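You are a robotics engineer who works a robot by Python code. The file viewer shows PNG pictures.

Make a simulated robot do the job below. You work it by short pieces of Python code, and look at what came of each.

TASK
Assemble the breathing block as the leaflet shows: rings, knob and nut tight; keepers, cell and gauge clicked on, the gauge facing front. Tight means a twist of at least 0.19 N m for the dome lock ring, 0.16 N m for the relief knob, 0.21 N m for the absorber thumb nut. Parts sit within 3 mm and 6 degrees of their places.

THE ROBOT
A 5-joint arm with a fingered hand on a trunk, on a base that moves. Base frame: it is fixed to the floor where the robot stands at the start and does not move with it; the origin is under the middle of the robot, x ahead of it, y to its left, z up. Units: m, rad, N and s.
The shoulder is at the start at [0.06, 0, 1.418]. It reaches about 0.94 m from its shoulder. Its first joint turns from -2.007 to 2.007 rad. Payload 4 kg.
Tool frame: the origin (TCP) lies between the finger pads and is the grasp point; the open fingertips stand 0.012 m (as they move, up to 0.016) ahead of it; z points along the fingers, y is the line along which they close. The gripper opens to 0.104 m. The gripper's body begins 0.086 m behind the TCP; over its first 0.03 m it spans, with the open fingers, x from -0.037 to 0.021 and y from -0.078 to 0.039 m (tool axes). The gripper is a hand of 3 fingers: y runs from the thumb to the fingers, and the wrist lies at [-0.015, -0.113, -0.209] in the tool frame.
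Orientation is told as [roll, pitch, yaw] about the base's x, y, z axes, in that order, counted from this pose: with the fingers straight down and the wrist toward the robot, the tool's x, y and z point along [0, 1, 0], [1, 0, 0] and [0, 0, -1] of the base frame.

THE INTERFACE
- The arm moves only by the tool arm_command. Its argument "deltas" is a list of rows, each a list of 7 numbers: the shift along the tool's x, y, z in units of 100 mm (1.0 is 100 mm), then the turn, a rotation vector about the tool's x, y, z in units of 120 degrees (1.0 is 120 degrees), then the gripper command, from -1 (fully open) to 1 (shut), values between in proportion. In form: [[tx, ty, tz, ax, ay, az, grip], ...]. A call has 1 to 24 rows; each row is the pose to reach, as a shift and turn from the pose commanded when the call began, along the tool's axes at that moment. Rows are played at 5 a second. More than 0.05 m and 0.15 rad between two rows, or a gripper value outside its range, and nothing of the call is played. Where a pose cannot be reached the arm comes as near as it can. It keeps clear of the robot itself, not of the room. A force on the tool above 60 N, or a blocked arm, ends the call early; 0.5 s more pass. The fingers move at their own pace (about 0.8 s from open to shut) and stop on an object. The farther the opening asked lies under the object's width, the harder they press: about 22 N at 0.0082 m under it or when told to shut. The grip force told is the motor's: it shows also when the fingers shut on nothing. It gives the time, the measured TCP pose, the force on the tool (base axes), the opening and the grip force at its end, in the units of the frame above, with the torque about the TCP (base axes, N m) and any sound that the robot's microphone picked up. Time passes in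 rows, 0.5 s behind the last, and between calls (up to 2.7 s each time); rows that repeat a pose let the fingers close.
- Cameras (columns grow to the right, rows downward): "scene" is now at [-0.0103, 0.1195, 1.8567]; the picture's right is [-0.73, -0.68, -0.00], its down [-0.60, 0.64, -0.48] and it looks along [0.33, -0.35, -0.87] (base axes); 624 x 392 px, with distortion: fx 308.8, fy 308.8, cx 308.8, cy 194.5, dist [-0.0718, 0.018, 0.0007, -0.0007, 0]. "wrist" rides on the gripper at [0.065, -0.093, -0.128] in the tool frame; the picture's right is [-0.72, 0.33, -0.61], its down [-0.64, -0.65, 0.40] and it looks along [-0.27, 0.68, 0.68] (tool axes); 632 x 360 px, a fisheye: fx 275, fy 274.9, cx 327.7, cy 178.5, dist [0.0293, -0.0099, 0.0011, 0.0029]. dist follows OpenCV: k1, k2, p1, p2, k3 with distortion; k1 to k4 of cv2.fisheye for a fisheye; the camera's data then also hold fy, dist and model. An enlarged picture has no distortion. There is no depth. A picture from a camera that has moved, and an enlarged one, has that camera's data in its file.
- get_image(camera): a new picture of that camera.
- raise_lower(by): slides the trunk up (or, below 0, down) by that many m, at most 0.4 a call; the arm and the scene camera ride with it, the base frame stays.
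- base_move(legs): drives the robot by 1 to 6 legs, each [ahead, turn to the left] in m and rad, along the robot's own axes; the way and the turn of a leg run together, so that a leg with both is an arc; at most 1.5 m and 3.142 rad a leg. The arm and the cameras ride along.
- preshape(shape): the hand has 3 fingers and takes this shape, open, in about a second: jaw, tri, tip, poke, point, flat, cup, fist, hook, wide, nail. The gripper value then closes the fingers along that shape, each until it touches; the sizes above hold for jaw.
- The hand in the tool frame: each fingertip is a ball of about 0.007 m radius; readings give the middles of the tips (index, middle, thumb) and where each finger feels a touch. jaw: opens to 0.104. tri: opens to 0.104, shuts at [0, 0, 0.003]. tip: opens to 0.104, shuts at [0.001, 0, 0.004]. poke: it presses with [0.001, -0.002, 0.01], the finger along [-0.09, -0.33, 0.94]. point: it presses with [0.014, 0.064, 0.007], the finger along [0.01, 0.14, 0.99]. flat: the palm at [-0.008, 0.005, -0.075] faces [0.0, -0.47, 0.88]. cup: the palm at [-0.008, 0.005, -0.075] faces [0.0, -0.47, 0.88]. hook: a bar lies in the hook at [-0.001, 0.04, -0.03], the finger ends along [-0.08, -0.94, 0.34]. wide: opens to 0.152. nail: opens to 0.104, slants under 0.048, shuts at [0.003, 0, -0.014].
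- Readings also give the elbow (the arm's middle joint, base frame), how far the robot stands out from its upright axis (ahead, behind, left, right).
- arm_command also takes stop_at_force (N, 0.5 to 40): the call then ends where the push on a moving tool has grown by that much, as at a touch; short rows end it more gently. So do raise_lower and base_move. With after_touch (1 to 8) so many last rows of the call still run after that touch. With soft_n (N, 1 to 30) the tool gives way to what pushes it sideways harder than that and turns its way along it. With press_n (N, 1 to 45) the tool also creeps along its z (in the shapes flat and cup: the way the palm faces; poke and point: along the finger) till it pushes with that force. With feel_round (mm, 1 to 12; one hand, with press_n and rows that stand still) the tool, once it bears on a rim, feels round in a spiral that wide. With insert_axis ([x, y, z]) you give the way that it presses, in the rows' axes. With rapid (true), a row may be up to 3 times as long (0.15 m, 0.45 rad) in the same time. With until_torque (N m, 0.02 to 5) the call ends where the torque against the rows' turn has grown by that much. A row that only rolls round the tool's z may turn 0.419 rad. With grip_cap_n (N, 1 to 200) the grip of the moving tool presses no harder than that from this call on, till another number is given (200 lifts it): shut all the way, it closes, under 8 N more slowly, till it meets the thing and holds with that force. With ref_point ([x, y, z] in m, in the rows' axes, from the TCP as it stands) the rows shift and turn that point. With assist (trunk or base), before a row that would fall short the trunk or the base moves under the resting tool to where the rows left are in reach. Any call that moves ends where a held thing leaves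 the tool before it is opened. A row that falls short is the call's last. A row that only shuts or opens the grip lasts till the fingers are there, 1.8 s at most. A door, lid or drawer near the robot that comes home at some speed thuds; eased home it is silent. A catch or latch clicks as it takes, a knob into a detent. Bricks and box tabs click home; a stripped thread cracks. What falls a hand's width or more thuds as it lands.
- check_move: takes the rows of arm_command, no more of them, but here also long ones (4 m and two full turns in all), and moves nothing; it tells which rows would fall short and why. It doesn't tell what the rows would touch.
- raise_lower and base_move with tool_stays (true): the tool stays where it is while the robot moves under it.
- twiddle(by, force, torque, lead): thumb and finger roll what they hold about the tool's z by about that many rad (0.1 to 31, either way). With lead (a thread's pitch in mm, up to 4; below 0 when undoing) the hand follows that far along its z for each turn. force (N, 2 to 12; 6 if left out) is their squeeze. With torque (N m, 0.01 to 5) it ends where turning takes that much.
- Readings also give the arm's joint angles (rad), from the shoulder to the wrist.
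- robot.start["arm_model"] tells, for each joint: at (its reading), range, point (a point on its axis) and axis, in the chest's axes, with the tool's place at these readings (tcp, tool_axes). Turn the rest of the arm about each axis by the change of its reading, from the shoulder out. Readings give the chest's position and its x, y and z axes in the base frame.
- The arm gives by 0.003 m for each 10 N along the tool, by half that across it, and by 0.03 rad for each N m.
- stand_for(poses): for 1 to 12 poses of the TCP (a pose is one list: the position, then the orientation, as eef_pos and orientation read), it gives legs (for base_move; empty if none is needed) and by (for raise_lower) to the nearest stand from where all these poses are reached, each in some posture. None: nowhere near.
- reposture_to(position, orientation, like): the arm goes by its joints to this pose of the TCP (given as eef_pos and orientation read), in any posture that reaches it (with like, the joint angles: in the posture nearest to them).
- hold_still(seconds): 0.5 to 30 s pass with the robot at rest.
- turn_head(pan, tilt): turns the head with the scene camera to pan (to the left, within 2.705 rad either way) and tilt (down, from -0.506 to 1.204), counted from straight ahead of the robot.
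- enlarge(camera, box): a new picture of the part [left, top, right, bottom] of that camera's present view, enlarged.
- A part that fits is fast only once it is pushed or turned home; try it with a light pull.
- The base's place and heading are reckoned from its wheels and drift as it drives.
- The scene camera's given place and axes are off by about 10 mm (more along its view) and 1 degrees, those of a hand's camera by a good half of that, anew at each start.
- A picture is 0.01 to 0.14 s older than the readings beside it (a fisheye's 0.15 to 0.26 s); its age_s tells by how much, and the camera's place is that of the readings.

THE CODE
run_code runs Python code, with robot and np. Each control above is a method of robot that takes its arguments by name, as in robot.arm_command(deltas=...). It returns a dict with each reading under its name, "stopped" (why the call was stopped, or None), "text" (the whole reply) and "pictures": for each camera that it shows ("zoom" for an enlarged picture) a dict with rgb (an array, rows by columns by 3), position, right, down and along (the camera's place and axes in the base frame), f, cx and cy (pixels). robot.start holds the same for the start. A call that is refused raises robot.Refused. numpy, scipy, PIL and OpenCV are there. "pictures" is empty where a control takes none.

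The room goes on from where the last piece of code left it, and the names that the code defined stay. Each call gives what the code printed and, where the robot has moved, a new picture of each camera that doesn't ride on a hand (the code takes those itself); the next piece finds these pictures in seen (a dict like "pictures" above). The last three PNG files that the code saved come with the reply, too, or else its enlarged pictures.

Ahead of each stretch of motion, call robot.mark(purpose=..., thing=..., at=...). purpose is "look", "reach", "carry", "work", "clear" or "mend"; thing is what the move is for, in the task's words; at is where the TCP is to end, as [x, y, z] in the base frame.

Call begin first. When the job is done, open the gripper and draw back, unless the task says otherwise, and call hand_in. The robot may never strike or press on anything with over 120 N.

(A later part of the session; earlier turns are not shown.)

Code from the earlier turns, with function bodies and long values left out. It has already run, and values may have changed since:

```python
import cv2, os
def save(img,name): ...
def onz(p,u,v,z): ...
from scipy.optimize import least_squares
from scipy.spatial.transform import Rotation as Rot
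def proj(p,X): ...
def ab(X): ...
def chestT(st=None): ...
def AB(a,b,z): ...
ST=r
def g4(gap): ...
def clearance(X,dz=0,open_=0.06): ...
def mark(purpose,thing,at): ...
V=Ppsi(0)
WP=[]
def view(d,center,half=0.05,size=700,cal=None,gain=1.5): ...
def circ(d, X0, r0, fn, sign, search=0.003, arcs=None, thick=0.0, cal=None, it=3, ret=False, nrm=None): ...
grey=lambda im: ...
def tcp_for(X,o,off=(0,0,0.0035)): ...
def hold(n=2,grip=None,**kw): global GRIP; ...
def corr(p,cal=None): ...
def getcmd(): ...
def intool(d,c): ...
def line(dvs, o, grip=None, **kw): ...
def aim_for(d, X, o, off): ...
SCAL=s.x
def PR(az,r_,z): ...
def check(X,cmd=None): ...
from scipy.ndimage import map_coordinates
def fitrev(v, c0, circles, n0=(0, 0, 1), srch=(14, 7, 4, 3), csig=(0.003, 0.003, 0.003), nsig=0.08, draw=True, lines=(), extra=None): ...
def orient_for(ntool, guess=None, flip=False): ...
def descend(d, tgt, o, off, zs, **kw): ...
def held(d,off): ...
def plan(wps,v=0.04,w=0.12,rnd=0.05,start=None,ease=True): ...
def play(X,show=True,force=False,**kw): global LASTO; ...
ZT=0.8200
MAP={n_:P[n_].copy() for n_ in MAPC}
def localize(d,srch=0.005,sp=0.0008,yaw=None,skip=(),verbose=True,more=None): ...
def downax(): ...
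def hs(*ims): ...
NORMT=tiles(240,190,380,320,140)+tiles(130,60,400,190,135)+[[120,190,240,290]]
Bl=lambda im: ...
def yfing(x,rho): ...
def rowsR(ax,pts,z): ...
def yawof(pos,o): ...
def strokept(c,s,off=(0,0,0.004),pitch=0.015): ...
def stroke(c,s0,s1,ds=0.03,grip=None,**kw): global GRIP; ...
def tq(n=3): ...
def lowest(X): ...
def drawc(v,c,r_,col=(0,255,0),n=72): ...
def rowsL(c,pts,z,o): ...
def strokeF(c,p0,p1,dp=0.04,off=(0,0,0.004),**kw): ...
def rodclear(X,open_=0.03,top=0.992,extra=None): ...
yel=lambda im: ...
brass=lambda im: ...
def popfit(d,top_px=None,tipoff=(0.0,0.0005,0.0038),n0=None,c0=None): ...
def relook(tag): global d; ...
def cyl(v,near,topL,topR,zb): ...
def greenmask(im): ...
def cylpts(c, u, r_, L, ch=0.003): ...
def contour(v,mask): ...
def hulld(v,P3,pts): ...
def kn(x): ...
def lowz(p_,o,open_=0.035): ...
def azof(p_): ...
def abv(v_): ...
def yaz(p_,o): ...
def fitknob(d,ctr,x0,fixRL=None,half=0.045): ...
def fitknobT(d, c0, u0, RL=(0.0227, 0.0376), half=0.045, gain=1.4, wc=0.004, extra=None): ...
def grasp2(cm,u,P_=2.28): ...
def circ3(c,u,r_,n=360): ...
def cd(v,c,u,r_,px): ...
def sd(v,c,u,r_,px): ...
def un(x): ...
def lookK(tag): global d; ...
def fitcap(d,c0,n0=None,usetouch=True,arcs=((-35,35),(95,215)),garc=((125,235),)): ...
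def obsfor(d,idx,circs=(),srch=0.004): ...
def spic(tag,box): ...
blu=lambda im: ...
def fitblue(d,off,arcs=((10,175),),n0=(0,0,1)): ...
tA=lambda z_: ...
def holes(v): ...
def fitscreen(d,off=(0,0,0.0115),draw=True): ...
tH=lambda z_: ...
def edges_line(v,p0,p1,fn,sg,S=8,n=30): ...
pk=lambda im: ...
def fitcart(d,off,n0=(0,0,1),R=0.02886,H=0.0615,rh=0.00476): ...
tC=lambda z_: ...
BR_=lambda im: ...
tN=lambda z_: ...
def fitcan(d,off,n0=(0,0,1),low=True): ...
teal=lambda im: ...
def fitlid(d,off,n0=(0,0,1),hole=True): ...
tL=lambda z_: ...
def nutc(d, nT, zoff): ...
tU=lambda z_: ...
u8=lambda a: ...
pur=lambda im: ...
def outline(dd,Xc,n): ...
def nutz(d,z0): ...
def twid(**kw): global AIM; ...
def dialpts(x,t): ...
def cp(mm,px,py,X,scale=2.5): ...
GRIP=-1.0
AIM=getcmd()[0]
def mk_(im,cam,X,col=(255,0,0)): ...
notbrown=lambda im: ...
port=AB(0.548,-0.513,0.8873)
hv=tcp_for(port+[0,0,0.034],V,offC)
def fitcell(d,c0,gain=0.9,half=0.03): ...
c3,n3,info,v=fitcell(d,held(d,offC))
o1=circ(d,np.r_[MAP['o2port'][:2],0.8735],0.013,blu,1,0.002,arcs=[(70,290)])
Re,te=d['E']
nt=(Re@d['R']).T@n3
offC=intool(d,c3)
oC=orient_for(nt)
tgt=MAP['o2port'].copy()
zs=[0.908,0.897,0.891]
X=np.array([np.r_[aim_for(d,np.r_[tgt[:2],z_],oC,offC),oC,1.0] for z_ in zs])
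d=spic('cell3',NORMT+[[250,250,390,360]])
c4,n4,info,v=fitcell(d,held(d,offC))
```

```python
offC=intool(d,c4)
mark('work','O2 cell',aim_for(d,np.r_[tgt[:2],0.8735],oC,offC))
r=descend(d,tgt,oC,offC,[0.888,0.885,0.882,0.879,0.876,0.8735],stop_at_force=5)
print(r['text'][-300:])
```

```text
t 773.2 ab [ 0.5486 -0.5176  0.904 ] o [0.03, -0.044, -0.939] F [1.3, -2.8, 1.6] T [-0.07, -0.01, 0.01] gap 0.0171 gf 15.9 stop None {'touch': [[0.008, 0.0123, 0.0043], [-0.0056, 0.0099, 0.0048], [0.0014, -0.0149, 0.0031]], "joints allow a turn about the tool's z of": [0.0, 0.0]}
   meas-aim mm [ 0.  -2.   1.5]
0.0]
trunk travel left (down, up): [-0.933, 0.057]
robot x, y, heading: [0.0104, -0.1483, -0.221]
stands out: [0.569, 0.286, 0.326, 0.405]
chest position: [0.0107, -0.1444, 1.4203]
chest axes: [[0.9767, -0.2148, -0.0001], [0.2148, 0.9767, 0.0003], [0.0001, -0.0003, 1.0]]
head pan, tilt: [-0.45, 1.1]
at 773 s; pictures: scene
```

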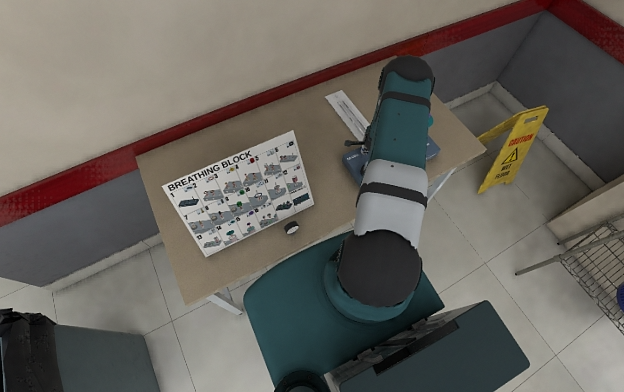

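```python
r=line([AB(0.0005,-0.001,0)]*2,oC,press_n=14,insert_axis=downax())
AIM=getcmd()[0];print(r['text'][-200:], r.get('heard'))
```

```text
t 774.0 ab [ 0.5496 -0.5182  0.9008] o [0.03, -0.044, -0.939] F [-1.1, -2.1, 9.4] T [0.03, 0.07, 0.0] gap 0.0176 gf 15.8 stop None {'touch': [[0.0081, 0.0115, 0.0041], [-0.0052, 0.0109, 0.0037], [0.0013, -0.0148, 0.0028]], "joints allow a turn about the tool's z of": [0.0, 0.0], 'heard': 'snap'}
   meas-aim mm [ 0.5 -1.6 -1.7]
0.569, 0.286, 0.326, 0.406]
chest position: [0.011, -0.1433, 1.4216]
chest axes: [[0.9767, -0.2147, 0.0006], [0.2147, 0.9767, -0.0002], [-0.0006, 0.0003, 1.0]]
head pan, tilt: [-0.45, 1.1]
heard: snap snap
at 774 s; pictures: scene
```

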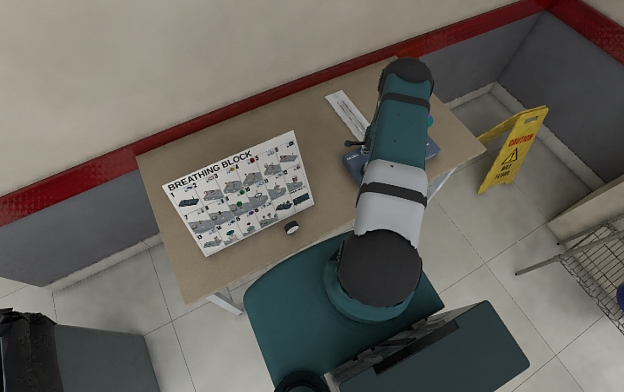

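```python
print(ab(AIM))
r=line([[0,0,0.002],[0,0,0.0036],[0,0,0.0036],[0,0,0.0036]],oC)
```

```text
[ 0.5491 -0.5166  0.8964]
t 774.9 ab [ 0.5495 -0.5181  0.9011] o [0.032, -0.041, -0.94] F [0.4, -2.2, 3.4] T [0.0, 0.05, -0.06] gap 0.0176 gf 16.0 stop None {'mean force': [-0.17, -2.78, 2.79], 'touch': [[0.0086, 0.0126, 0.0036], [-0.0057, 0.01, 0.0036], [0.0013, -0.0152, 0.0028]], "joints allow a turn about the tool's z of": [0.0, 0.0]}
   meas-aim mm [ 0.4 -1.5  1.1]
at 775 s; pictures: scene
```

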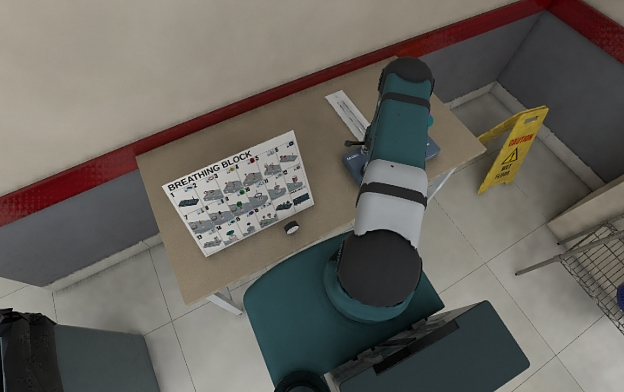

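```python
r=line([AB(0.0002,-0.0005,0.0015)]+[AB(0.0003,-0.001,0.003)]*3,oC)
```

```text
t 775.8 ab [ 0.5497 -0.5176  0.9017] o [0.034, -0.04, -0.943] F [-0.7, -0.9, -3.7] T [0.04, 0.01, 0.0] gap 0.0178 gf 15.6 stop None {'mean force': [-0.71, -1.16, -3.78], 'touch': [[0.0079, 0.0127, 0.0044], [-0.0063, 0.0099, 0.0035], [0.0015, -0.0151, 0.0034]], "joints allow a turn about the tool's z of": [0.0, 0.0]}
   meas-aim mm [ 0.3 -0.  -1.3]
at 776 s; pictures: scene
```

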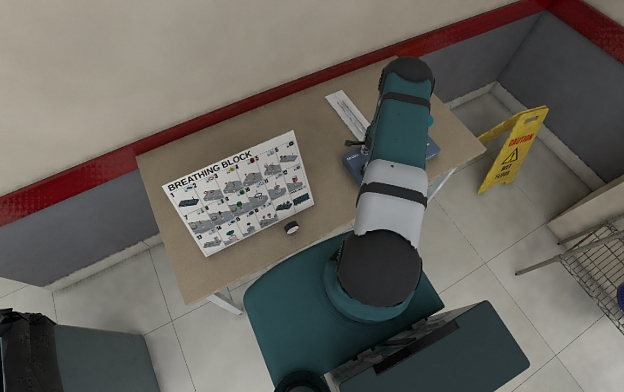

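```python
mark('clear','O2 cell',AIM+[0,0,0.06])
r=line([[0,0,-0.0015]],oC,grip=g4(0.052),grip_cap_n=200)
dcl=spic('cell4',NORMT+[[250,250,390,360]])
gau=AB(0.4035,-0.1325,ZT)
hv=tcp_for(gau+[0,0,0.11],V,(0,0,0.004))
X=plan([(AIM+[0,0,0.075],V,GRIP),(AB(0.45,-0.36,0.99),V,g4(0.05)),(hv+[0,0,0.04],V,g4(0.046)),(hv,V,g4(0.046))],v=0.04,w=0.12,rnd=0.05)
print(len(X),clearance(X,open_=0.035),check(X));print(np.array([ab(x[:3]) for x in X]).round(3)[:6])
mark('reach','gauge',gau+[0,0,0.055])
r=play(X)
d=spic('gau0',NORMT+[[250,250,390,360]])
v=view(d,gau+[0,0,0.04],0.05,800,gain=1.2)
drawc(v,gau,0.012,(255,0,0))
localize(dcl,srch=0.006,sp=0.006,yaw=0.02,skip=('in','out','ah0','ah1','ah2','ah3','ah4','o2port'))
c5,n5,info,v2=fitcell(dcl,np.r_[tgt[:2],0.8735],half=0.04);print(ab(c5),abv(n5),info)
save(hs(v['rgb'],v2['rgb']),'g1.png')
```

```text
t 776.5 ab [ 0.5501 -0.5179  0.9019] o [0.035, -0.043, -0.941] F [0.6, -0.3, 0.1] T [0.01, 0.02, -0.01] gap 0.024 gf 0.1 stop None {"joints allow a turn about the tool's z of": [0.0, 0.0]}
   meas-aim mm [ 0.7 -0.3  0.4]
14 {'upper': 0.349, 'fore': 0.208, 'hand': 0.12, 'cam': 0.134, 'fing': 0.056, 'thumb': 0.12} every row is in reach
[[ 0.549 -0.518  0.923]
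 [ 0.546 -0.512  0.961]
 [ 0.528 -0.484  0.979]
 [ 0.508 -0.451  0.982]
 [ 0.487 -0.418  0.985]
 [ 0.467 -0.385  0.988]]
t 780.3 ab [ 0.4015 -0.1329  0.9352] o [-0.001, -0.002, -0.2] F [0.5, 0.0, 0.0] T [0.01, 0.02, 0.01] gap 0.0466 gf 0.0 stop None {"joints allow a turn about the tool's z of": [0.0, 0.0]}
   meas-aim mm [-2.  -0.4  1.2]
pnp cell4 n 9 rot [ 0.4 -0.  -2.3] shift ab [-3.43 -0.85  0.21] res med/max 0.04 0.07
  used [0, 1, 2, 16, 19, 20, 21, 22, 23]
[ 0.5473 -0.5164  0.8727] [ 0.0032 -0.0182  0.9998] {'inl': 0.96, 'sd': array([0.04, 0.08, 0.12]), 'nsd': array([0.002, 0.002])}
at 781 s; pictures: scene, g1.png
```

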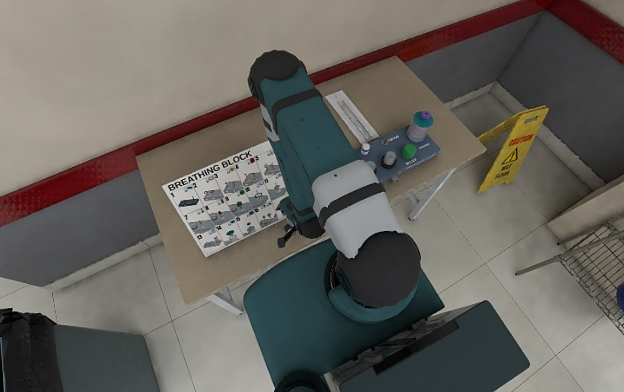

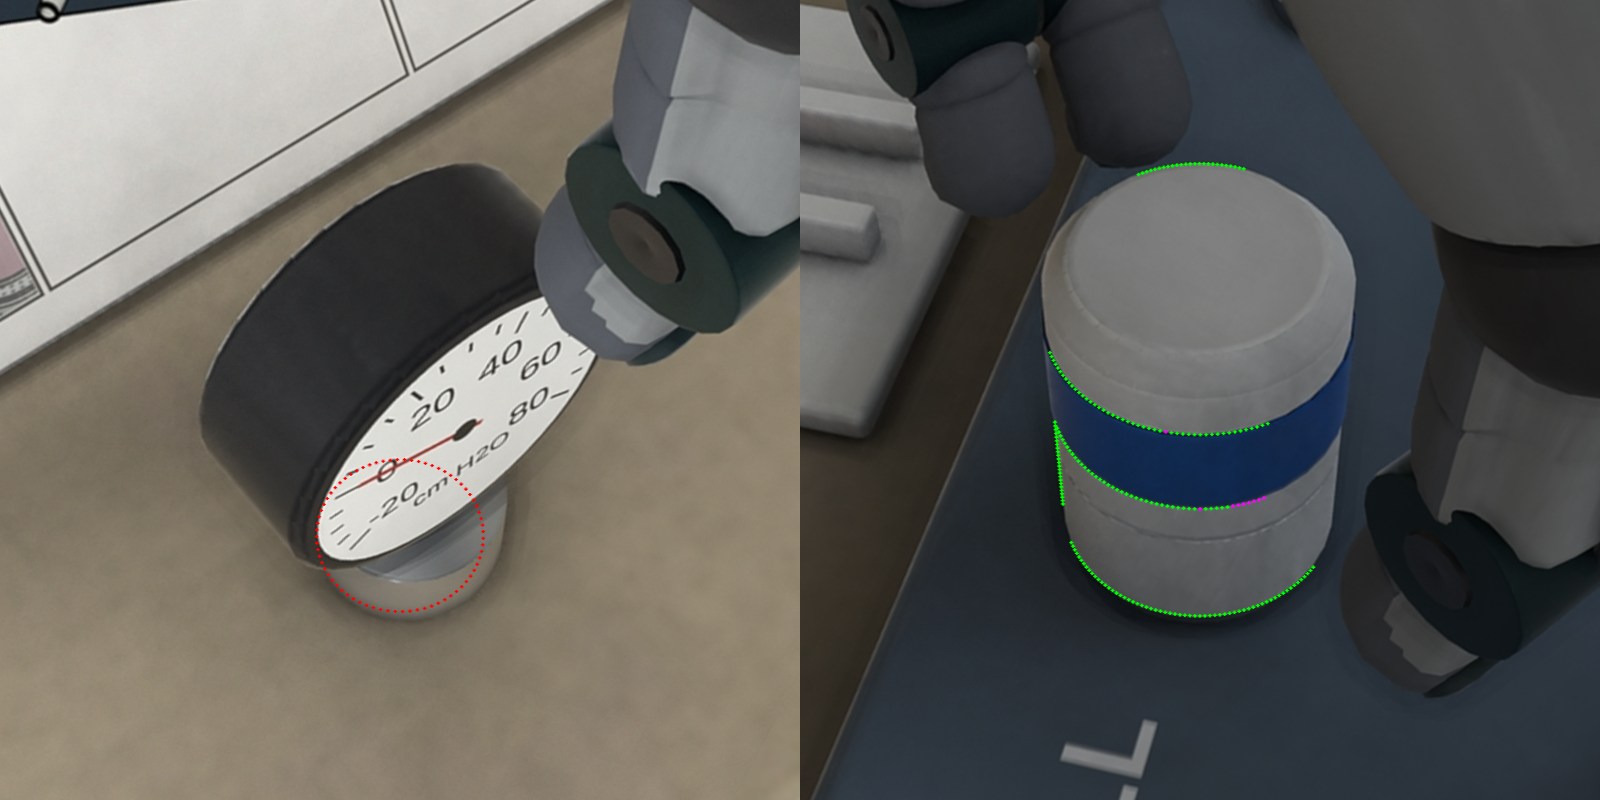

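```python
vg=view(d,gau+[0,0,0.04],0.036,1100,gain=1.5);save(vg['rgb'],'g1.png')
```

```text
at 781 s; pictures: g1.png
```

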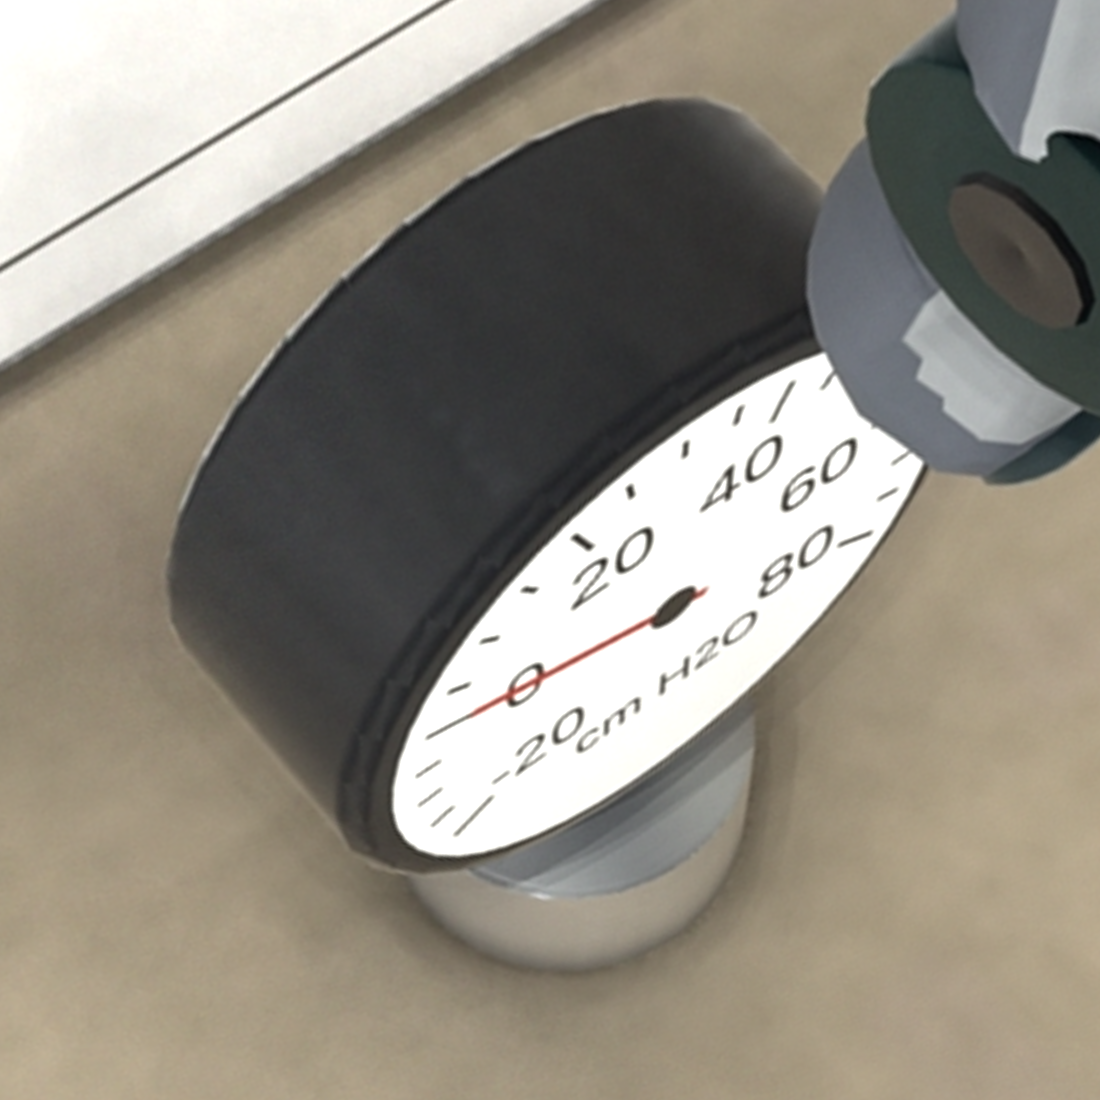

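```python
def dialedge(v,seed,excl=None,thr=None):
    im=v['rgb'].astype(np.float32);gy=cv2.GaussianBlur(im.mean(2),(0,0),1.0);s_=tuple(int(x) for x in seed)
    hi_v=np.percentile(gy[s_[1]-25:s_[1]+25,s_[0]-25:s_[0]+25],80);mk=(gy>(thr or 0.62*hi_v)).astype(np.uint8)
    n_,lab=cv2.connectedComponents(mk);w_=lab[s_[1]-25:s_[1]+25,s_[0]-25:s_[0]+25];l_=np.bincount(w_[w_>0]).argmax()
    cs,_=cv2.findContours((lab==l_).astype(np.uint8),cv2.RETR_EXTERNAL,cv2.CHAIN_APPROX_NONE);c_=max(cs,key=len)[::6,0,:].astype(float)
    return c_ if excl is None else c_[~excl(c_)]
DE=dialedge(vg,(620,640),lambda c:(c[:,0]>815)&(c[:,1]<480))
FT=np.array([(415,890),(440,922),(480,952),(530,969),(580,970),(630,960),(680,932),(715,895),(738,848)],float)
SHo=np.array([(480,876),(520,894),(570,899),(620,894),(670,872),(710,838),(740,795),(753,745)],float)
BK=np.array([(172,560),(185,505),(220,432),(280,352),(345,283),(410,222),(475,177),(550,135),(620,108),(680,98)],float)
tt_=np.linspace(0,2*np.pi,361)
def cdist(v,C,U):
    Pp=proj(v,C);A_=Pp[:-1];D_=Pp[1:]-A_;w_=U[:,None,:]-A_[None];t=np.clip((w_*D_).sum(2)/(D_*D_).sum(1),0,1);e=w_-t[...,None]*D_;dd=np.linalg.norm(e,axis=2);i=dd.argmin(1);j=np.arange(len(U))
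    return dd[j,i]*np.sign(D_[i,0]*e[j,i,1]-D_[i,1]*e[j,i,0])
def gcirc(foot,Rg,kind,r_,h,t=0):
    # Rg columns: face normal, side, up
    if kind=='h': return foot+h*Rg[:,2]+r_*(np.cos(tt_)[:,None]*Rg[:,0]+np.sin(tt_)[:,None]*Rg[:,1])
    return foot+h*Rg[:,2]+t*Rg[:,0]+r_*(np.cos(tt_)[:,None]*Rg[:,1]+np.sin(tt_)[:,None]*Rg[:,2])
def Rhead(psi): f_=AB(np.cos(psi),np.sin(psi),0);return np.stack([f_,np.cross([0,0,1.],f_),[0,0,1.]],1)
def gmodel(x):
    ft=AB(x[0],x[1],ZT);Rg=Rhead(x[2])
    return [gcirc(ft,Rg,'v',x[3],x[4],x[5]),gcirc(ft,Rg,'h',x[6],0),gcirc(ft,Rg,'h',x[6],x[7]),gcirc(ft,Rg,'v',x[8],x[4],x[9])]
def f(x): return np.concatenate([cdist(vg,C,U)*w for C,U,w in zip(gmodel(x),(DE,FT,SHo,BK),(0.4,1,1,1))])
s=least_squares(f,[0.402,-0.134,np.pi,0.022,0.05,0.01,0.0135,0.012,0.025,-0.01],x_scale=[1e-3,1e-3,0.03]+[1e-3]*7,loss='soft_l1');GM=s.x
print(s.x,np.degrees(s.x[2]),np.abs(s.fun).mean(),np.sqrt(np.diag(np.linalg.inv(s.jac.T@s.jac))))
im=vg['rgb'].copy()
for C in gmodel(s.x):
    for u in proj(vg,C)[::3]: cv2.circle(im,(int(u[0]),int(u[1])),1,(255,0,0),-1)
save(cv2.resize(im,(800,800)),'g1.png');print(yaz(AIM,V))
```

```text
[ 0.4027 -0.1335  3.18    0.0221  0.0472  0.0103  0.0133  0.0133  0.0247 -0.0093] 182.20332029452402 0.2180360682029031 [0.0001 0.0001 0.0011 0.     0.0002 0.0001 0.0001 0.0002 0.0002 0.0002]
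-1.1041697996430648
at 781 s; pictures: g1.png
```

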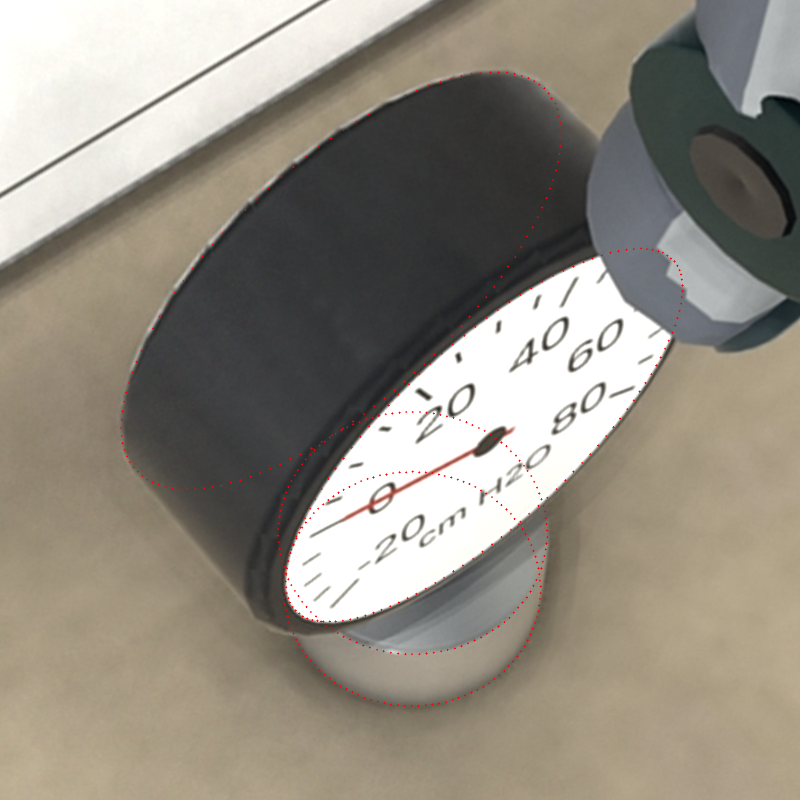

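```python
gf=AB(GM[0],GM[1],ZT)
a0=aim_for(d,gf+[0,0,0.049]+Rhead(GM[2])[:,0]*0.0003,V,(0,0.0003,0.004));a0[2]=ZT+0.049+0.004
X=plan([(a0+[0,0,0.035],V,GRIP),(a0,V,GRIP)],v=0.016);print(clearance(X,open_=0.032))
mark('reach','gauge',a0)
r=play(X)
r=hold(1,grip=1.0,grip_cap_n=16);print(ST['fingertips'])
d=spic('gau1',NORMT+[[250,250,390,360]])
vg=view(d,gf+[0,0,0.035],0.04,900,gain=1.3)
im=vg['rgb'].copy()
for C in gmodel(GM):
    for u in proj(vg,C)[::3]: cv2.circle(im,(int(u[0]),int(u[1])),1,(255,0,0),-1)
save(im,'g1.png')
```

```text
{'upper': 0.292, 'fore': 0.223, 'hand': 0.091, 'cam': 0.191, 'fing': 0.029, 'thumb': 0.091}
t 782.3 ab [ 0.4034 -0.1335  0.8744] o [-0.002, -0.002, -0.2] F [0.6, -0.5, -0.8] T [-0.03, -0.04, 0.01] gap 0.0466 gf 0.1 stop None {"joints allow a turn about the tool's z of": [0.0, 0.0]}
   meas-aim mm [-0.   0.4  1.4]
t 784.0 ab [ 0.4034 -0.1334  0.8743] o [-0.002, 0.0, -0.2] F [-0.4, 0.1, -1.0] T [0.0, 0.02, 0.01] gap 0.0143 gf 16.0 stop None {'mean force': [0.23, -0.13, 0.17], 'touch': [[0.0089, 0.007, 0.0036], [-0.0094, 0.0057, 0.0038], [0.0001, -0.0138, 0.0033]], "joints allow a turn about the tool's z of": [0.0, 0.0]}
[[0.0096, 0.0121, 0.0044], [-0.0095, 0.0115, 0.0038], [0.0004, -0.0191, 0.0037]]
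at 784 s; pictures: scene, g1.png
```

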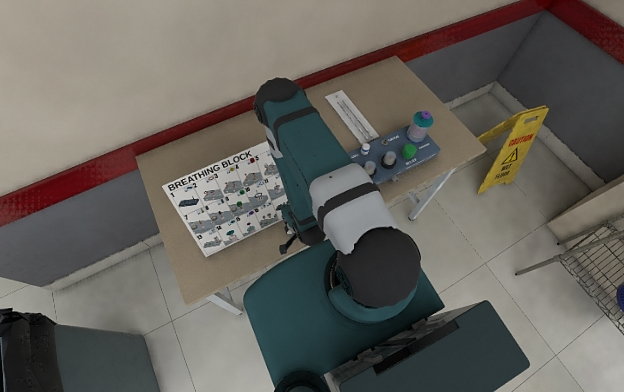

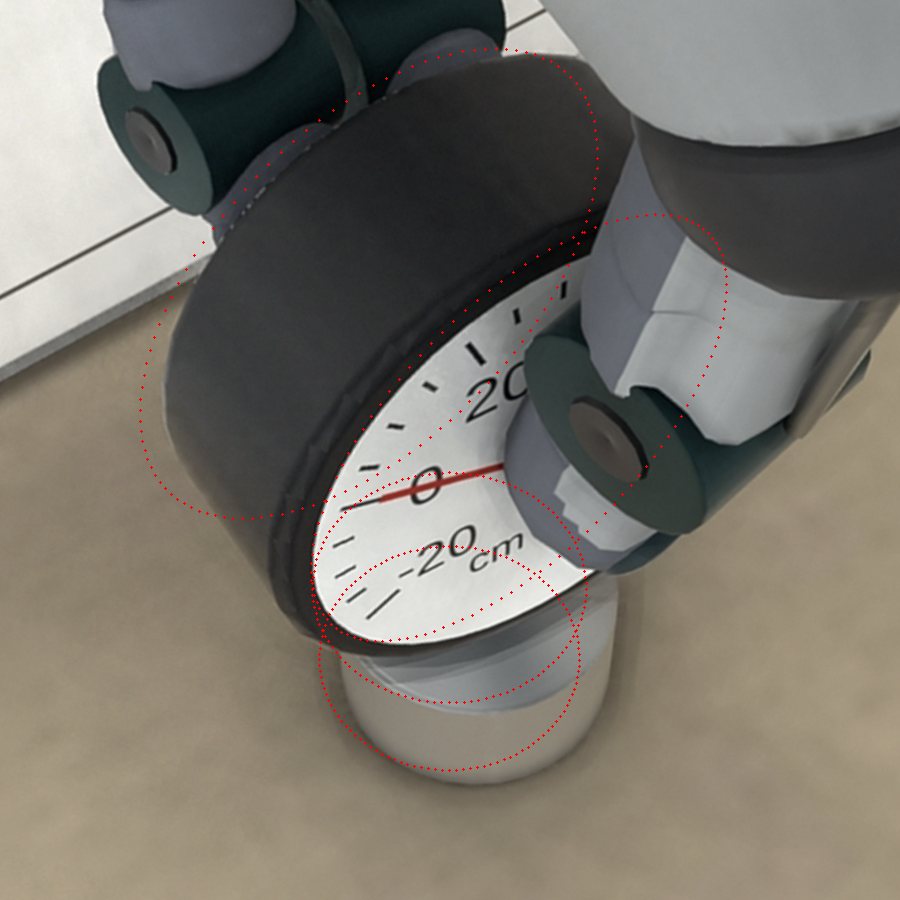

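```python
def gm6(foot,Rg): return [gcirc(foot,Rg,'v',GM[3],GM[4],GM[5]),gcirc(foot,Rg,'h',GM[6],0),gcirc(foot,Rg,'h',GM[6],GM[7]),gcirc(foot,Rg,'v',GM[8],GM[4],GM[9])]
def fit6(v,foot,Rg,Us,ws=(0.5,1,1,0.7)):
    def un(x): 
        Rr=Rot.from_rotvec(x[3:]).as_matrix();c_=foot+Rg[:,2]*0.03;return c_+x[:3]+Rr@(foot-c_),Rr@Rg
    def f(x): return np.r_[np.concatenate([cdist(v,C,U)*w for C,U,w in zip(gm6(*un(x)),Us,ws) if len(U)]),x[:3]/0.004,x[3:]/0.1]
    s=least_squares(f,np.zeros(6),x_scale=[1e-3]*3+[0.03]*3,loss='soft_l1');return (*un(s.x),np.abs(s.fun).mean(),np.sqrt(np.diag(np.linalg.inv(s.jac.T@s.jac))))
Us=[dialedge(vg,(400,540),lambda c:(c[:,0]>490)&(c[:,1]<590)&(c[:,1]>0)&~((c[:,1]<305)&(c[:,0]<570)&(c[:,1]<300-(c[:,0]-490)*0.35))),
    np.array([(352,705),(380,745),(420,772),(470,786),(520,780),(565,755),(598,712)],float),
    np.array([(370,662),(410,695),(460,713),(510,709),(560,690),(600,650),(617,605)],float),
    np.array([(165,410),(170,345),(188,290),(218,240),(262,190),(400,90),(490,60),(540,52)],float)]
ft1,Rg1,res,sd=fit6(vg,gf,Rhead(GM[2]),Us)
def showg(d,ft,Rg):
    Re,te=d.get('E') or (np.eye(3),np.zeros(3));f_=abv(Rg[:,0])
    print('foot',ab(ft).round(4),'up',abv(Rg[:,2]).round(3),'heading',round(np.degrees(np.arctan2(-f_[1],-f_[0])),2),'| in tool',intool(d,ft),((Re@d['R']).T@Rg[:,2]).round(3),((Re@d['R']).T@Rg[:,0]).round(3))
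    return intool(d,ft),(Re@d['R']).T@Rg
offG,RgT=showg(d,ft1,Rg1);print(res,sd)
dG1,vG1,UsG1=d,vg,Us
hi=AB(0.418,-0.135,1.015)
mark('carry','gauge',AB(0.547,-0.611,0.927))
X=plan([(AIM+[0,0,0.05],V,1),(hi,V,1)],v=0.03);print(clearance(X,open_=0.02))
r=play(X)
d=spic('gau2',NORMT+[[250,250,390,360]])
ft=held(d,offG);Rg=d['R']@RgT
vg=view(d,ft+[0,0,0.035],0.04,900,gain=1.3)
im=vg['rgb'].copy()
for C in gm6(ft,Rg):
    for u in proj(vg,C)[::3]: cv2.circle(im,(int(u[0]),int(u[1])),1,(255,0,0),-1)
save(im,'g1.png')
```

```text
foot [ 0.3954 -0.1286  0.8382] up [-0.154 -0.029  0.988] heading -9.32 | in tool [ 0.006  -0.0078  0.037 ] [-0.034 -0.152 -0.988] [ 0.14  -0.979  0.146]
10.892793686213803 [0.0003 0.0002 0.0006 0.0034 0.0038 0.0068]
{'upper': 0.306, 'fore': 0.23, 'hand': 0.098, 'cam': 0.198, 'fing': 0.047, 'thumb': 0.088}
t 786.1 ab [ 0.418  -0.1335  1.0159] o [-0.002, -0.002, -0.202] F [0.0, -0.7, -0.2] T [0.01, -0.01, 0.01] gap 0.0126 gf 15.6 stop None {'touch': [[0.0087, 0.006, 0.0048], [-0.0098, 0.0054, 0.0051], [-0.0001, -0.0127, 0.003]], "joints allow a turn about the tool's z of": [0.0, 0.0]}
   meas-aim mm [0.  1.5 0.9]
at 787 s; pictures: scene, g1.png
```

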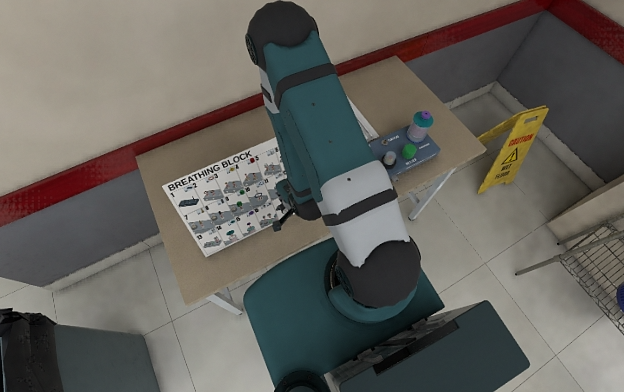

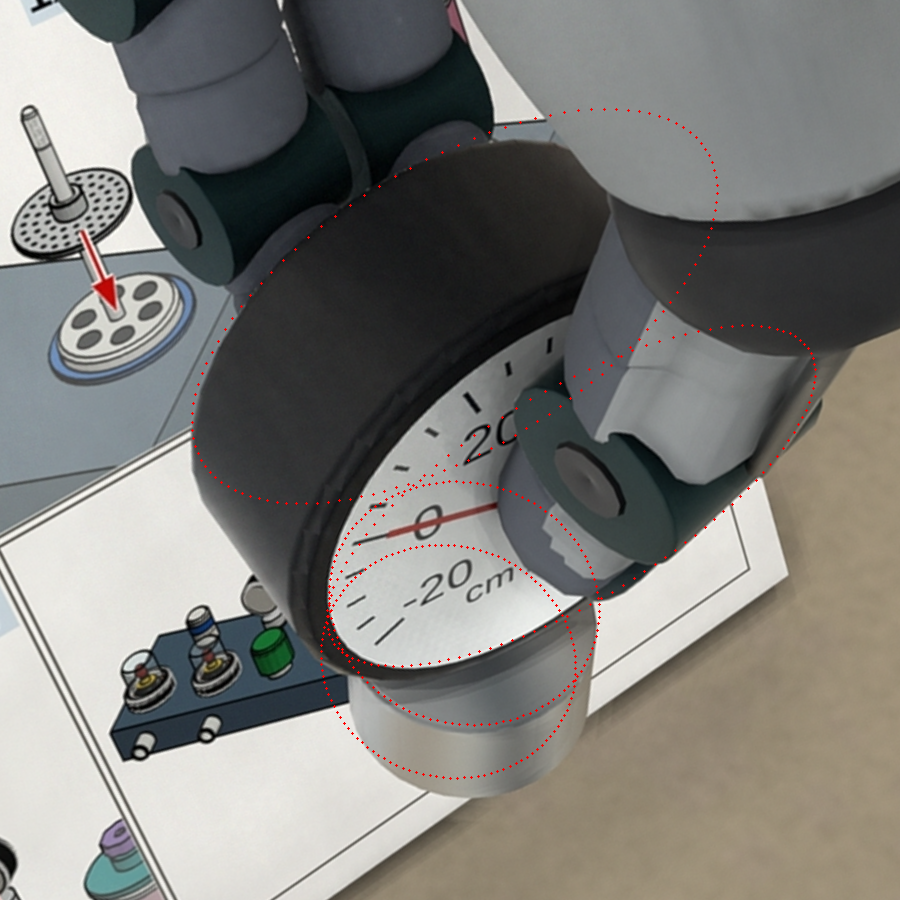

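```python
def snap(v,C,U,S=5):
    Pp=proj(v,C);gy=cv2.GaussianBlur(v['rgb'].astype(np.float32),(0,0),1.3);out=[]
    for u in U:
        i=np.linalg.norm(Pp[:-1]-u,axis=1).argmin();t=Pp[i+1]-Pp[i];t/=np.linalg.norm(t);n=np.array([t[1],-t[0]]);ss=np.arange(-S,S+0.01,0.25)
        f_=0
        for o_s in (-4,-2,0,2,4):
            q=u+ss[:,None]*n+o_s*t;f_=f_+np.stack([map_coordinates(gy[...,c_],[q[:,1],q[:,0]],order=1) for c_ in range(3)],1)
        g=np.linalg.norm(np.gradient(f_,axis=0),axis=1);out.append(u+ss[g.argmax()]*n)
    return np.array(out)
Us=[np.array(u,float) for u in ([(565,316),(520,337),(470,370),(420,415),(380,462),(348,515),(331,570),(331,615),(345,648),(380,665),(425,665),(470,654),(520,634),(560,612)],
[(355,725),(380,762),(425,789),(475,798),(520,789),(560,764),(582,732)],[(375,688),(410,716),(460,731),(510,725),(555,700),(585,660),(597,620)],[(193,460),(198,400),(215,350),(245,297),(300,238),(380,180),(440,152),(500,140)])]
ft=held(d,[0,-0.004,0.054]);Rg=Rhead(np.pi)
ft,Rg,res,sd=fit6(vg,ft,Rg,Us,(1,1,0.7,0.3));showg(d,ft,Rg);print(res,sd)
Us=[snap(vg,C,U,4) for C,U in zip(gm6(ft,Rg),Us)]
ft,Rg,res,sd=fit6(vg,ft,Rg,Us,(1,1,0.7,0.3));offG,RgT=showg(d,ft,Rg);print(res,sd)
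im=vg['rgb'].copy()
for C,U in zip(gm6(ft,Rg),Us):
    for u in proj(vg,C)[::3]: cv2.circle(im,(int(u[0]),int(u[1])),1,(255,0,0),-1)
    for u in U: cv2.circle(im,(int(u[0]),int(u[1])),2,(0,255,0),-1)
save(im,'g1.png')
# keep the edge points in gauge coordinates for later pictures
GP=[]
for C,U in zip(gm6(ft,Rg),Us):
    Pp=proj(vg,C);GP.append([int(np.linalg.norm(Pp[:-1]-u,axis=1).argmin()) for u in U])
print(GP,ST['fingertips'])
```

```text
foot [ 0.4139 -0.1324  0.9623] up [ 0.022 -0.022  1.   ] heading -4.01 | in tool [ 0.001  -0.0047  0.0532] [-0.023  0.024 -0.999] [ 0.049 -0.998 -0.025]
1.0071186304446098 [0.0003 0.0003 0.0006 0.0036 0.0035 0.0062]
foot [ 0.414  -0.1323  0.9622] up [ 0.02  -0.023  1.   ] heading -3.99 | in tool [ 0.0011 -0.0047  0.0533] [-0.024  0.022 -0.999] [ 0.049 -0.999 -0.023]
0.3574382040373258 [0.0003 0.0002 0.0006 0.0025 0.0029 0.0045]
[[86, 98, 110, 124, 138, 152, 169, 186, 202, 219, 236, 252, 267, 280], [256, 279, 306, 330, 351, 15, 35], [275, 298, 322, 345, 10, 37, 60], [178, 161, 148, 135, 119, 99, 85, 71]] [[0.0076, 0.0107, 0.004], [-0.0088, 0.0108, 0.0055], [0.0001, -0.0181, 0.0026]]
at 787 s; pictures: g1.png
```

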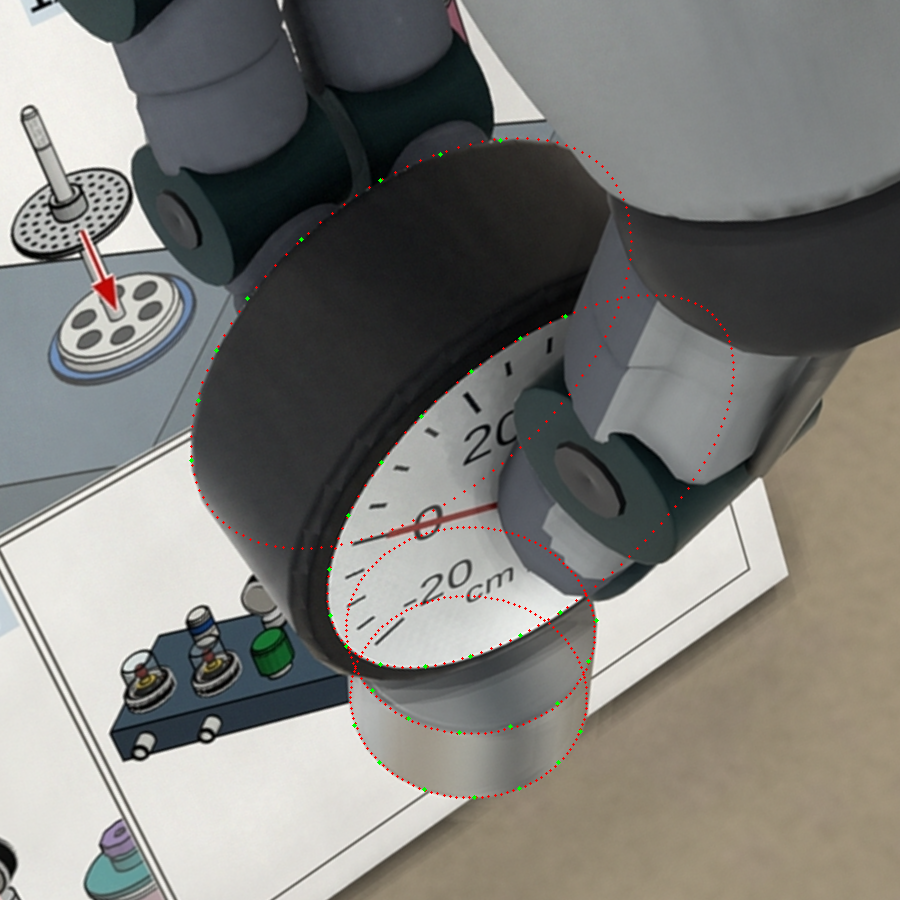

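```python
L=[]
for i,dd in enumerate(WP):
    c=corr(dd['raw']);b_=dd['base'];X=np.array([b_[0]-0.2*np.sin(b_[2]),b_[1]+0.2*np.cos(b_[2]),0.95]);uv=proj(c,X)[0]
    if 10<uv[0]<622 and 10<uv[1]<350: L.append((i,dd['tag'],uv.round().tolist(),ab(c['position']).round(2).tolist()))
print(L)
print(robot.start['text'][:1500])
sel=[l[0] for l in L][:1]+[88,149]
save(np.vstack([hs(*[WP[i]['raw']['rgb'] for i in (sel[0],88)]),hs(*[WP[i]['raw']['rgb'] for i in (149,44)])]),'g1.png')
```

```text
[(29, 'd2h', [469.0, 70.0], [0.83, -0.26, 1.0]), (30, 'd2v', [472.0, 66.0], [0.83, -0.26, 1.0]), (31, 'd2w', [472.0, 65.0], [0.83, -0.26, 0.99]), (32, 'd2x', [474.0, 65.0], [0.84, -0.26, 0.97]), (33, 'd2y', [473.0, 65.0], [0.84, -0.26, 0.97]), (34, 'nail1', [482.0, 60.0], [0.83, -0.26, 0.99]), (35, 'nail2', [498.0, 49.0], [0.82, -0.26, 0.95]), (36, 'nail3', [499.0, 48.0], [0.82, -0.27, 0.94]), (37, 'nail4', [499.0, 48.0], [0.82, -0.27, 0.95]), (38, 'nail5', [495.0, 51.0], [0.82, -0.26, 0.96]), (39, 'd2hov', [417.0, 21.0], [0.44, -0.58, 1.04]), (40, 'd2in', [418.0, 18.0], [0.45, -0.58, 1.03]), (41, 'd2in2', [419.0, 18.0], [0.45, -0.58, 1.04]), (42, 'd2in3', [422.0, 14.0], [0.45, -0.58, 1.02]), (43, 'in_done', [405.0, 33.0], [0.44, -0.58, 1.08]), (44, 'k2h', [473.0, 79.0], [0.78, -0.28, 1.0]), (45, 'k2g', [483.0, 70.0], [0.77, -0.28, 0.97]), (46, 'k2g2', [483.0, 69.0], [0.78, -0.28, 0.97]), (47, 'k2hov', [394.0, 22.0], [0.44, -0.67, 1.05]), (48, 'k2in', [396.0, 20.0], [0.44, -0.68, 1.05]), (49, 'k2p', [397.0, 21.0], [0.44, -0.68, 1.04]), (50, 'k2done', [386.0, 30.0], [0.44, -0.68, 1.09]), (51, 'k1h', [476.0, 84.0], [0.84, 0.11, 1.0]), (52, 'k1g', [487.0, 73.0], [0.84, 0.12, 0.97]), (53, 'k1hov', [400.0, 35.0], [0.45, -0.59, 1.06]), (54, 'k1p', [404.0, 31.0], [0.45, -0.59, 1.04]), (55, 'k1done',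 [392.0, 43.0], [0.45, -0.59, 1.09]), (72, 'rB0', [484.0, 80.0], [0.84, -0.11, 1.01]), (73, 'rB1', [484.0, 80.0], [0.84, -0.11, 1.01]), (74, 'rB2', [500.0, 66.0], [0.84, -0.12, 0.97]), (75, 'rB3', [404.0, 32.0], [0.44, -0.58, 1.08]), (76, 'rB4', [404.0, 32.0], [0.44, -0.58, 1.08]), (77, 'rB5', [410.0, 25.0], [0.44, -0.58, 1.07]), (78, 'rB6', [421.0, 15.0], [0.44, -0.58, 1.03]), (79, 'rB7', [421.0, 14.0], [0.45, -0.57, 1.03]), (80, 'rB8', [421.0, 14.0], [0.45, -0.57, 1.03]), (81, 'rB9', [421.0, 15.0], [0.45, -0.58, 1.02]), (82, 'rB10', [425.0, 17.0], [0.48, -0.58, 1.02]), (83, 'rB11', [426.0, 15.0], [0.48, -0.58, 1.02]), (84, 'rB12', [425.0, 15.0], [0.48, -0.58, 1.02]), (86, 'rB14', [427.0, 16.0], [0.48, -0.58, 1.02]), (87, 'pop0', [484.0, 97.0], [0.79, 0.07, 1.03]), (88, 'pop1', [504.0, 88.0], [0.79, 0.06, 0.98]), (90, 'pop3', [393.0, 10.0], [0.43, -0.76, 1.05]), (94, 'pop7', [387.0, 17.0], [0.43, -0.76, 1.08]), (148, 'nu0', [462.0, 41.0], [0.64, -0.46, 1.0]), (149, 'nu1', [464.0, 39.0], [0.64, -0.46, 1.0])]
t: 0.0
eef_pos: [0.0189, -0.2821, 0.9558]
orientation: [0.043, -0.492, -1.813]
force: [0.2, 0.6, 0.8]
torque: [-0.01, 0.0, 0.01]
finger_gap: 0.1036
gripper_force: 0.0
shape: jaw
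fingertips: [[0.0059, 0.0582, 0.0032], [-0.0111, 0.0577, 0.0042], [-0.0005, -0.0586, 0.0024]]
joint angles: [1.775, 1.684, 0.0, 2.328, 0.0, -2.011, 0.042]
elbow: [-0.0091, -0.3274, 1.3445]
trunk travel left (down, up): [-0.931, 0.059]
robot x, y, heading: [0.0002, -0.0009, 0.001]
stands out: [0.286, 0.286, 0.326, 0.404]
chest position: [0.0008, -0.0001, 1.4184]
chest axes: [[1.0, 0.0, 0.0], [0.0, 1.0, 0.0], [0.0, 0.0, 1.0]]
head pan, tilt: [-0.82, 1.065]
at 787 s; pictures: g1.png
```

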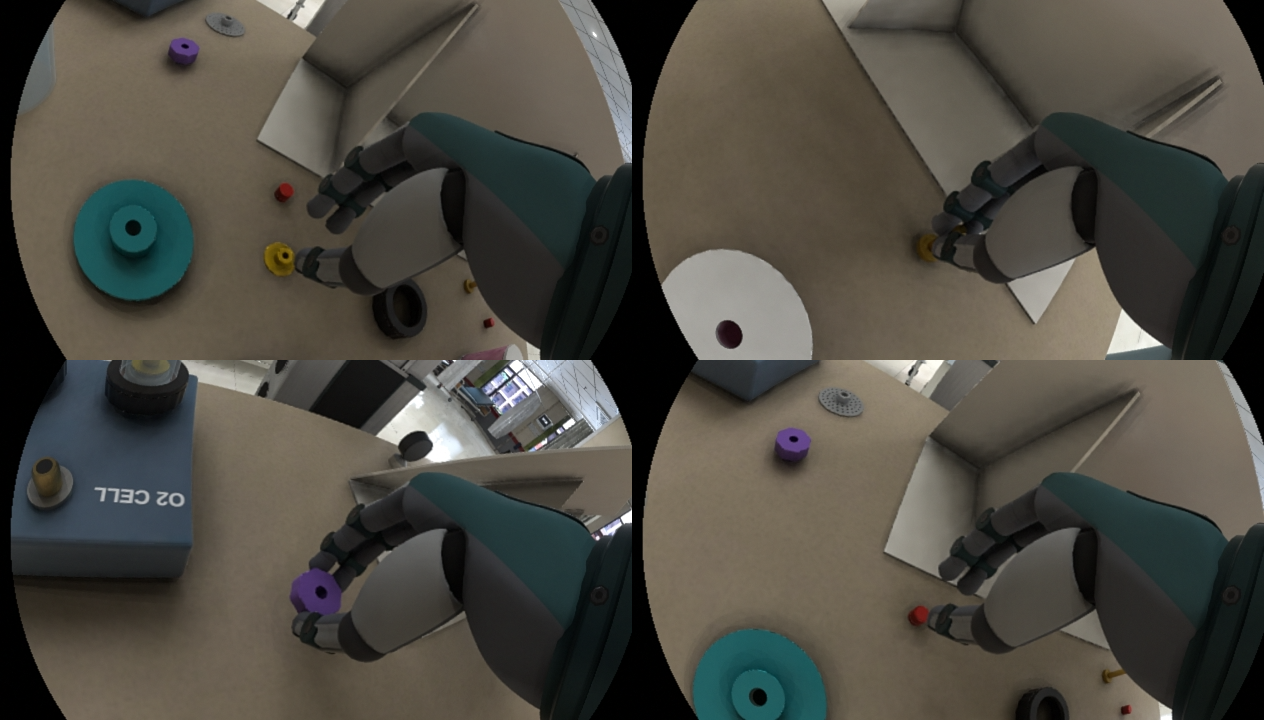

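```python
sc=corr(robot.get_image(camera='scene')['pictures']['scene'],SCAL);cc_,CC_=chestT()
print('cam in chest',CC_.T@(sc['position']-cc_))
for uv in ((244,297),(258,345),(275,388),(300,262),(443,305)):
    print(uv,[(z_,(CC_.T@(onz(sc,*uv,z_)-cc_))[:2].round(2).tolist()) for z_ in (1.4,1.3,1.0,0.3)])
def lookback(dd,F=260,size=600):
    c=corr(dd['raw']);b_=dd['base'];X=np.array([b_[0]-0.15*np.sin(b_[2]),b_[1]+0.15*np.cos(b_[2]),0.9]);D=np.linalg.norm(X-c['position'])
    v=view(dd,X,D*size/2/F,size,gain=1.2)
    for z_ in (0.8,0.9,1.0,1.1,1.2,1.3):
        u=proj(v,np.array([b_[0]-0.326*np.sin(b_[2]),b_[1]+0.326*np.cos(b_[2]),z_]))[0];cv2.circle(v['rgb'],(int(u[0]),int(u[1])),3,(255,0,0),-1)
    return v['rgb']
save(hs(*[lookback(WP[i]) for i in (55,50,149)]),'g1.png')
```

```text
cam in chest [0.0068 0.1372 0.4267]
(244, 297) [(1.4, [0.1, 0.19]), (1.3, [0.13, 0.2]), (1.0, [0.19, 0.23]), (0.3, [0.35, 0.31])]
(258, 345) [(1.4, [0.04, 0.19]), (1.3, [0.05, 0.2]), (1.0, [0.07, 0.24]), (0.3, [0.12, 0.33])]
(275, 388) [(1.4, [-0.02, 0.19]), (1.3, [-0.02, 0.2]), (1.0, [-0.04, 0.24]), (0.3, [-0.07, 0.32])]
(300, 262) [(1.4, [0.12, 0.09]), (1.3, [0.14, 0.09]), (1.0, [0.21, 0.06]), (0.3, [0.39, -0.01])]
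(443, 305) [(1.4, [-0.03, -0.06]), (1.3, [-0.03, -0.1]), (1.0, [-0.06, -0.24]), (0.3, [-0.11, -0.55])]
at 787 s; pictures: g1.png
```

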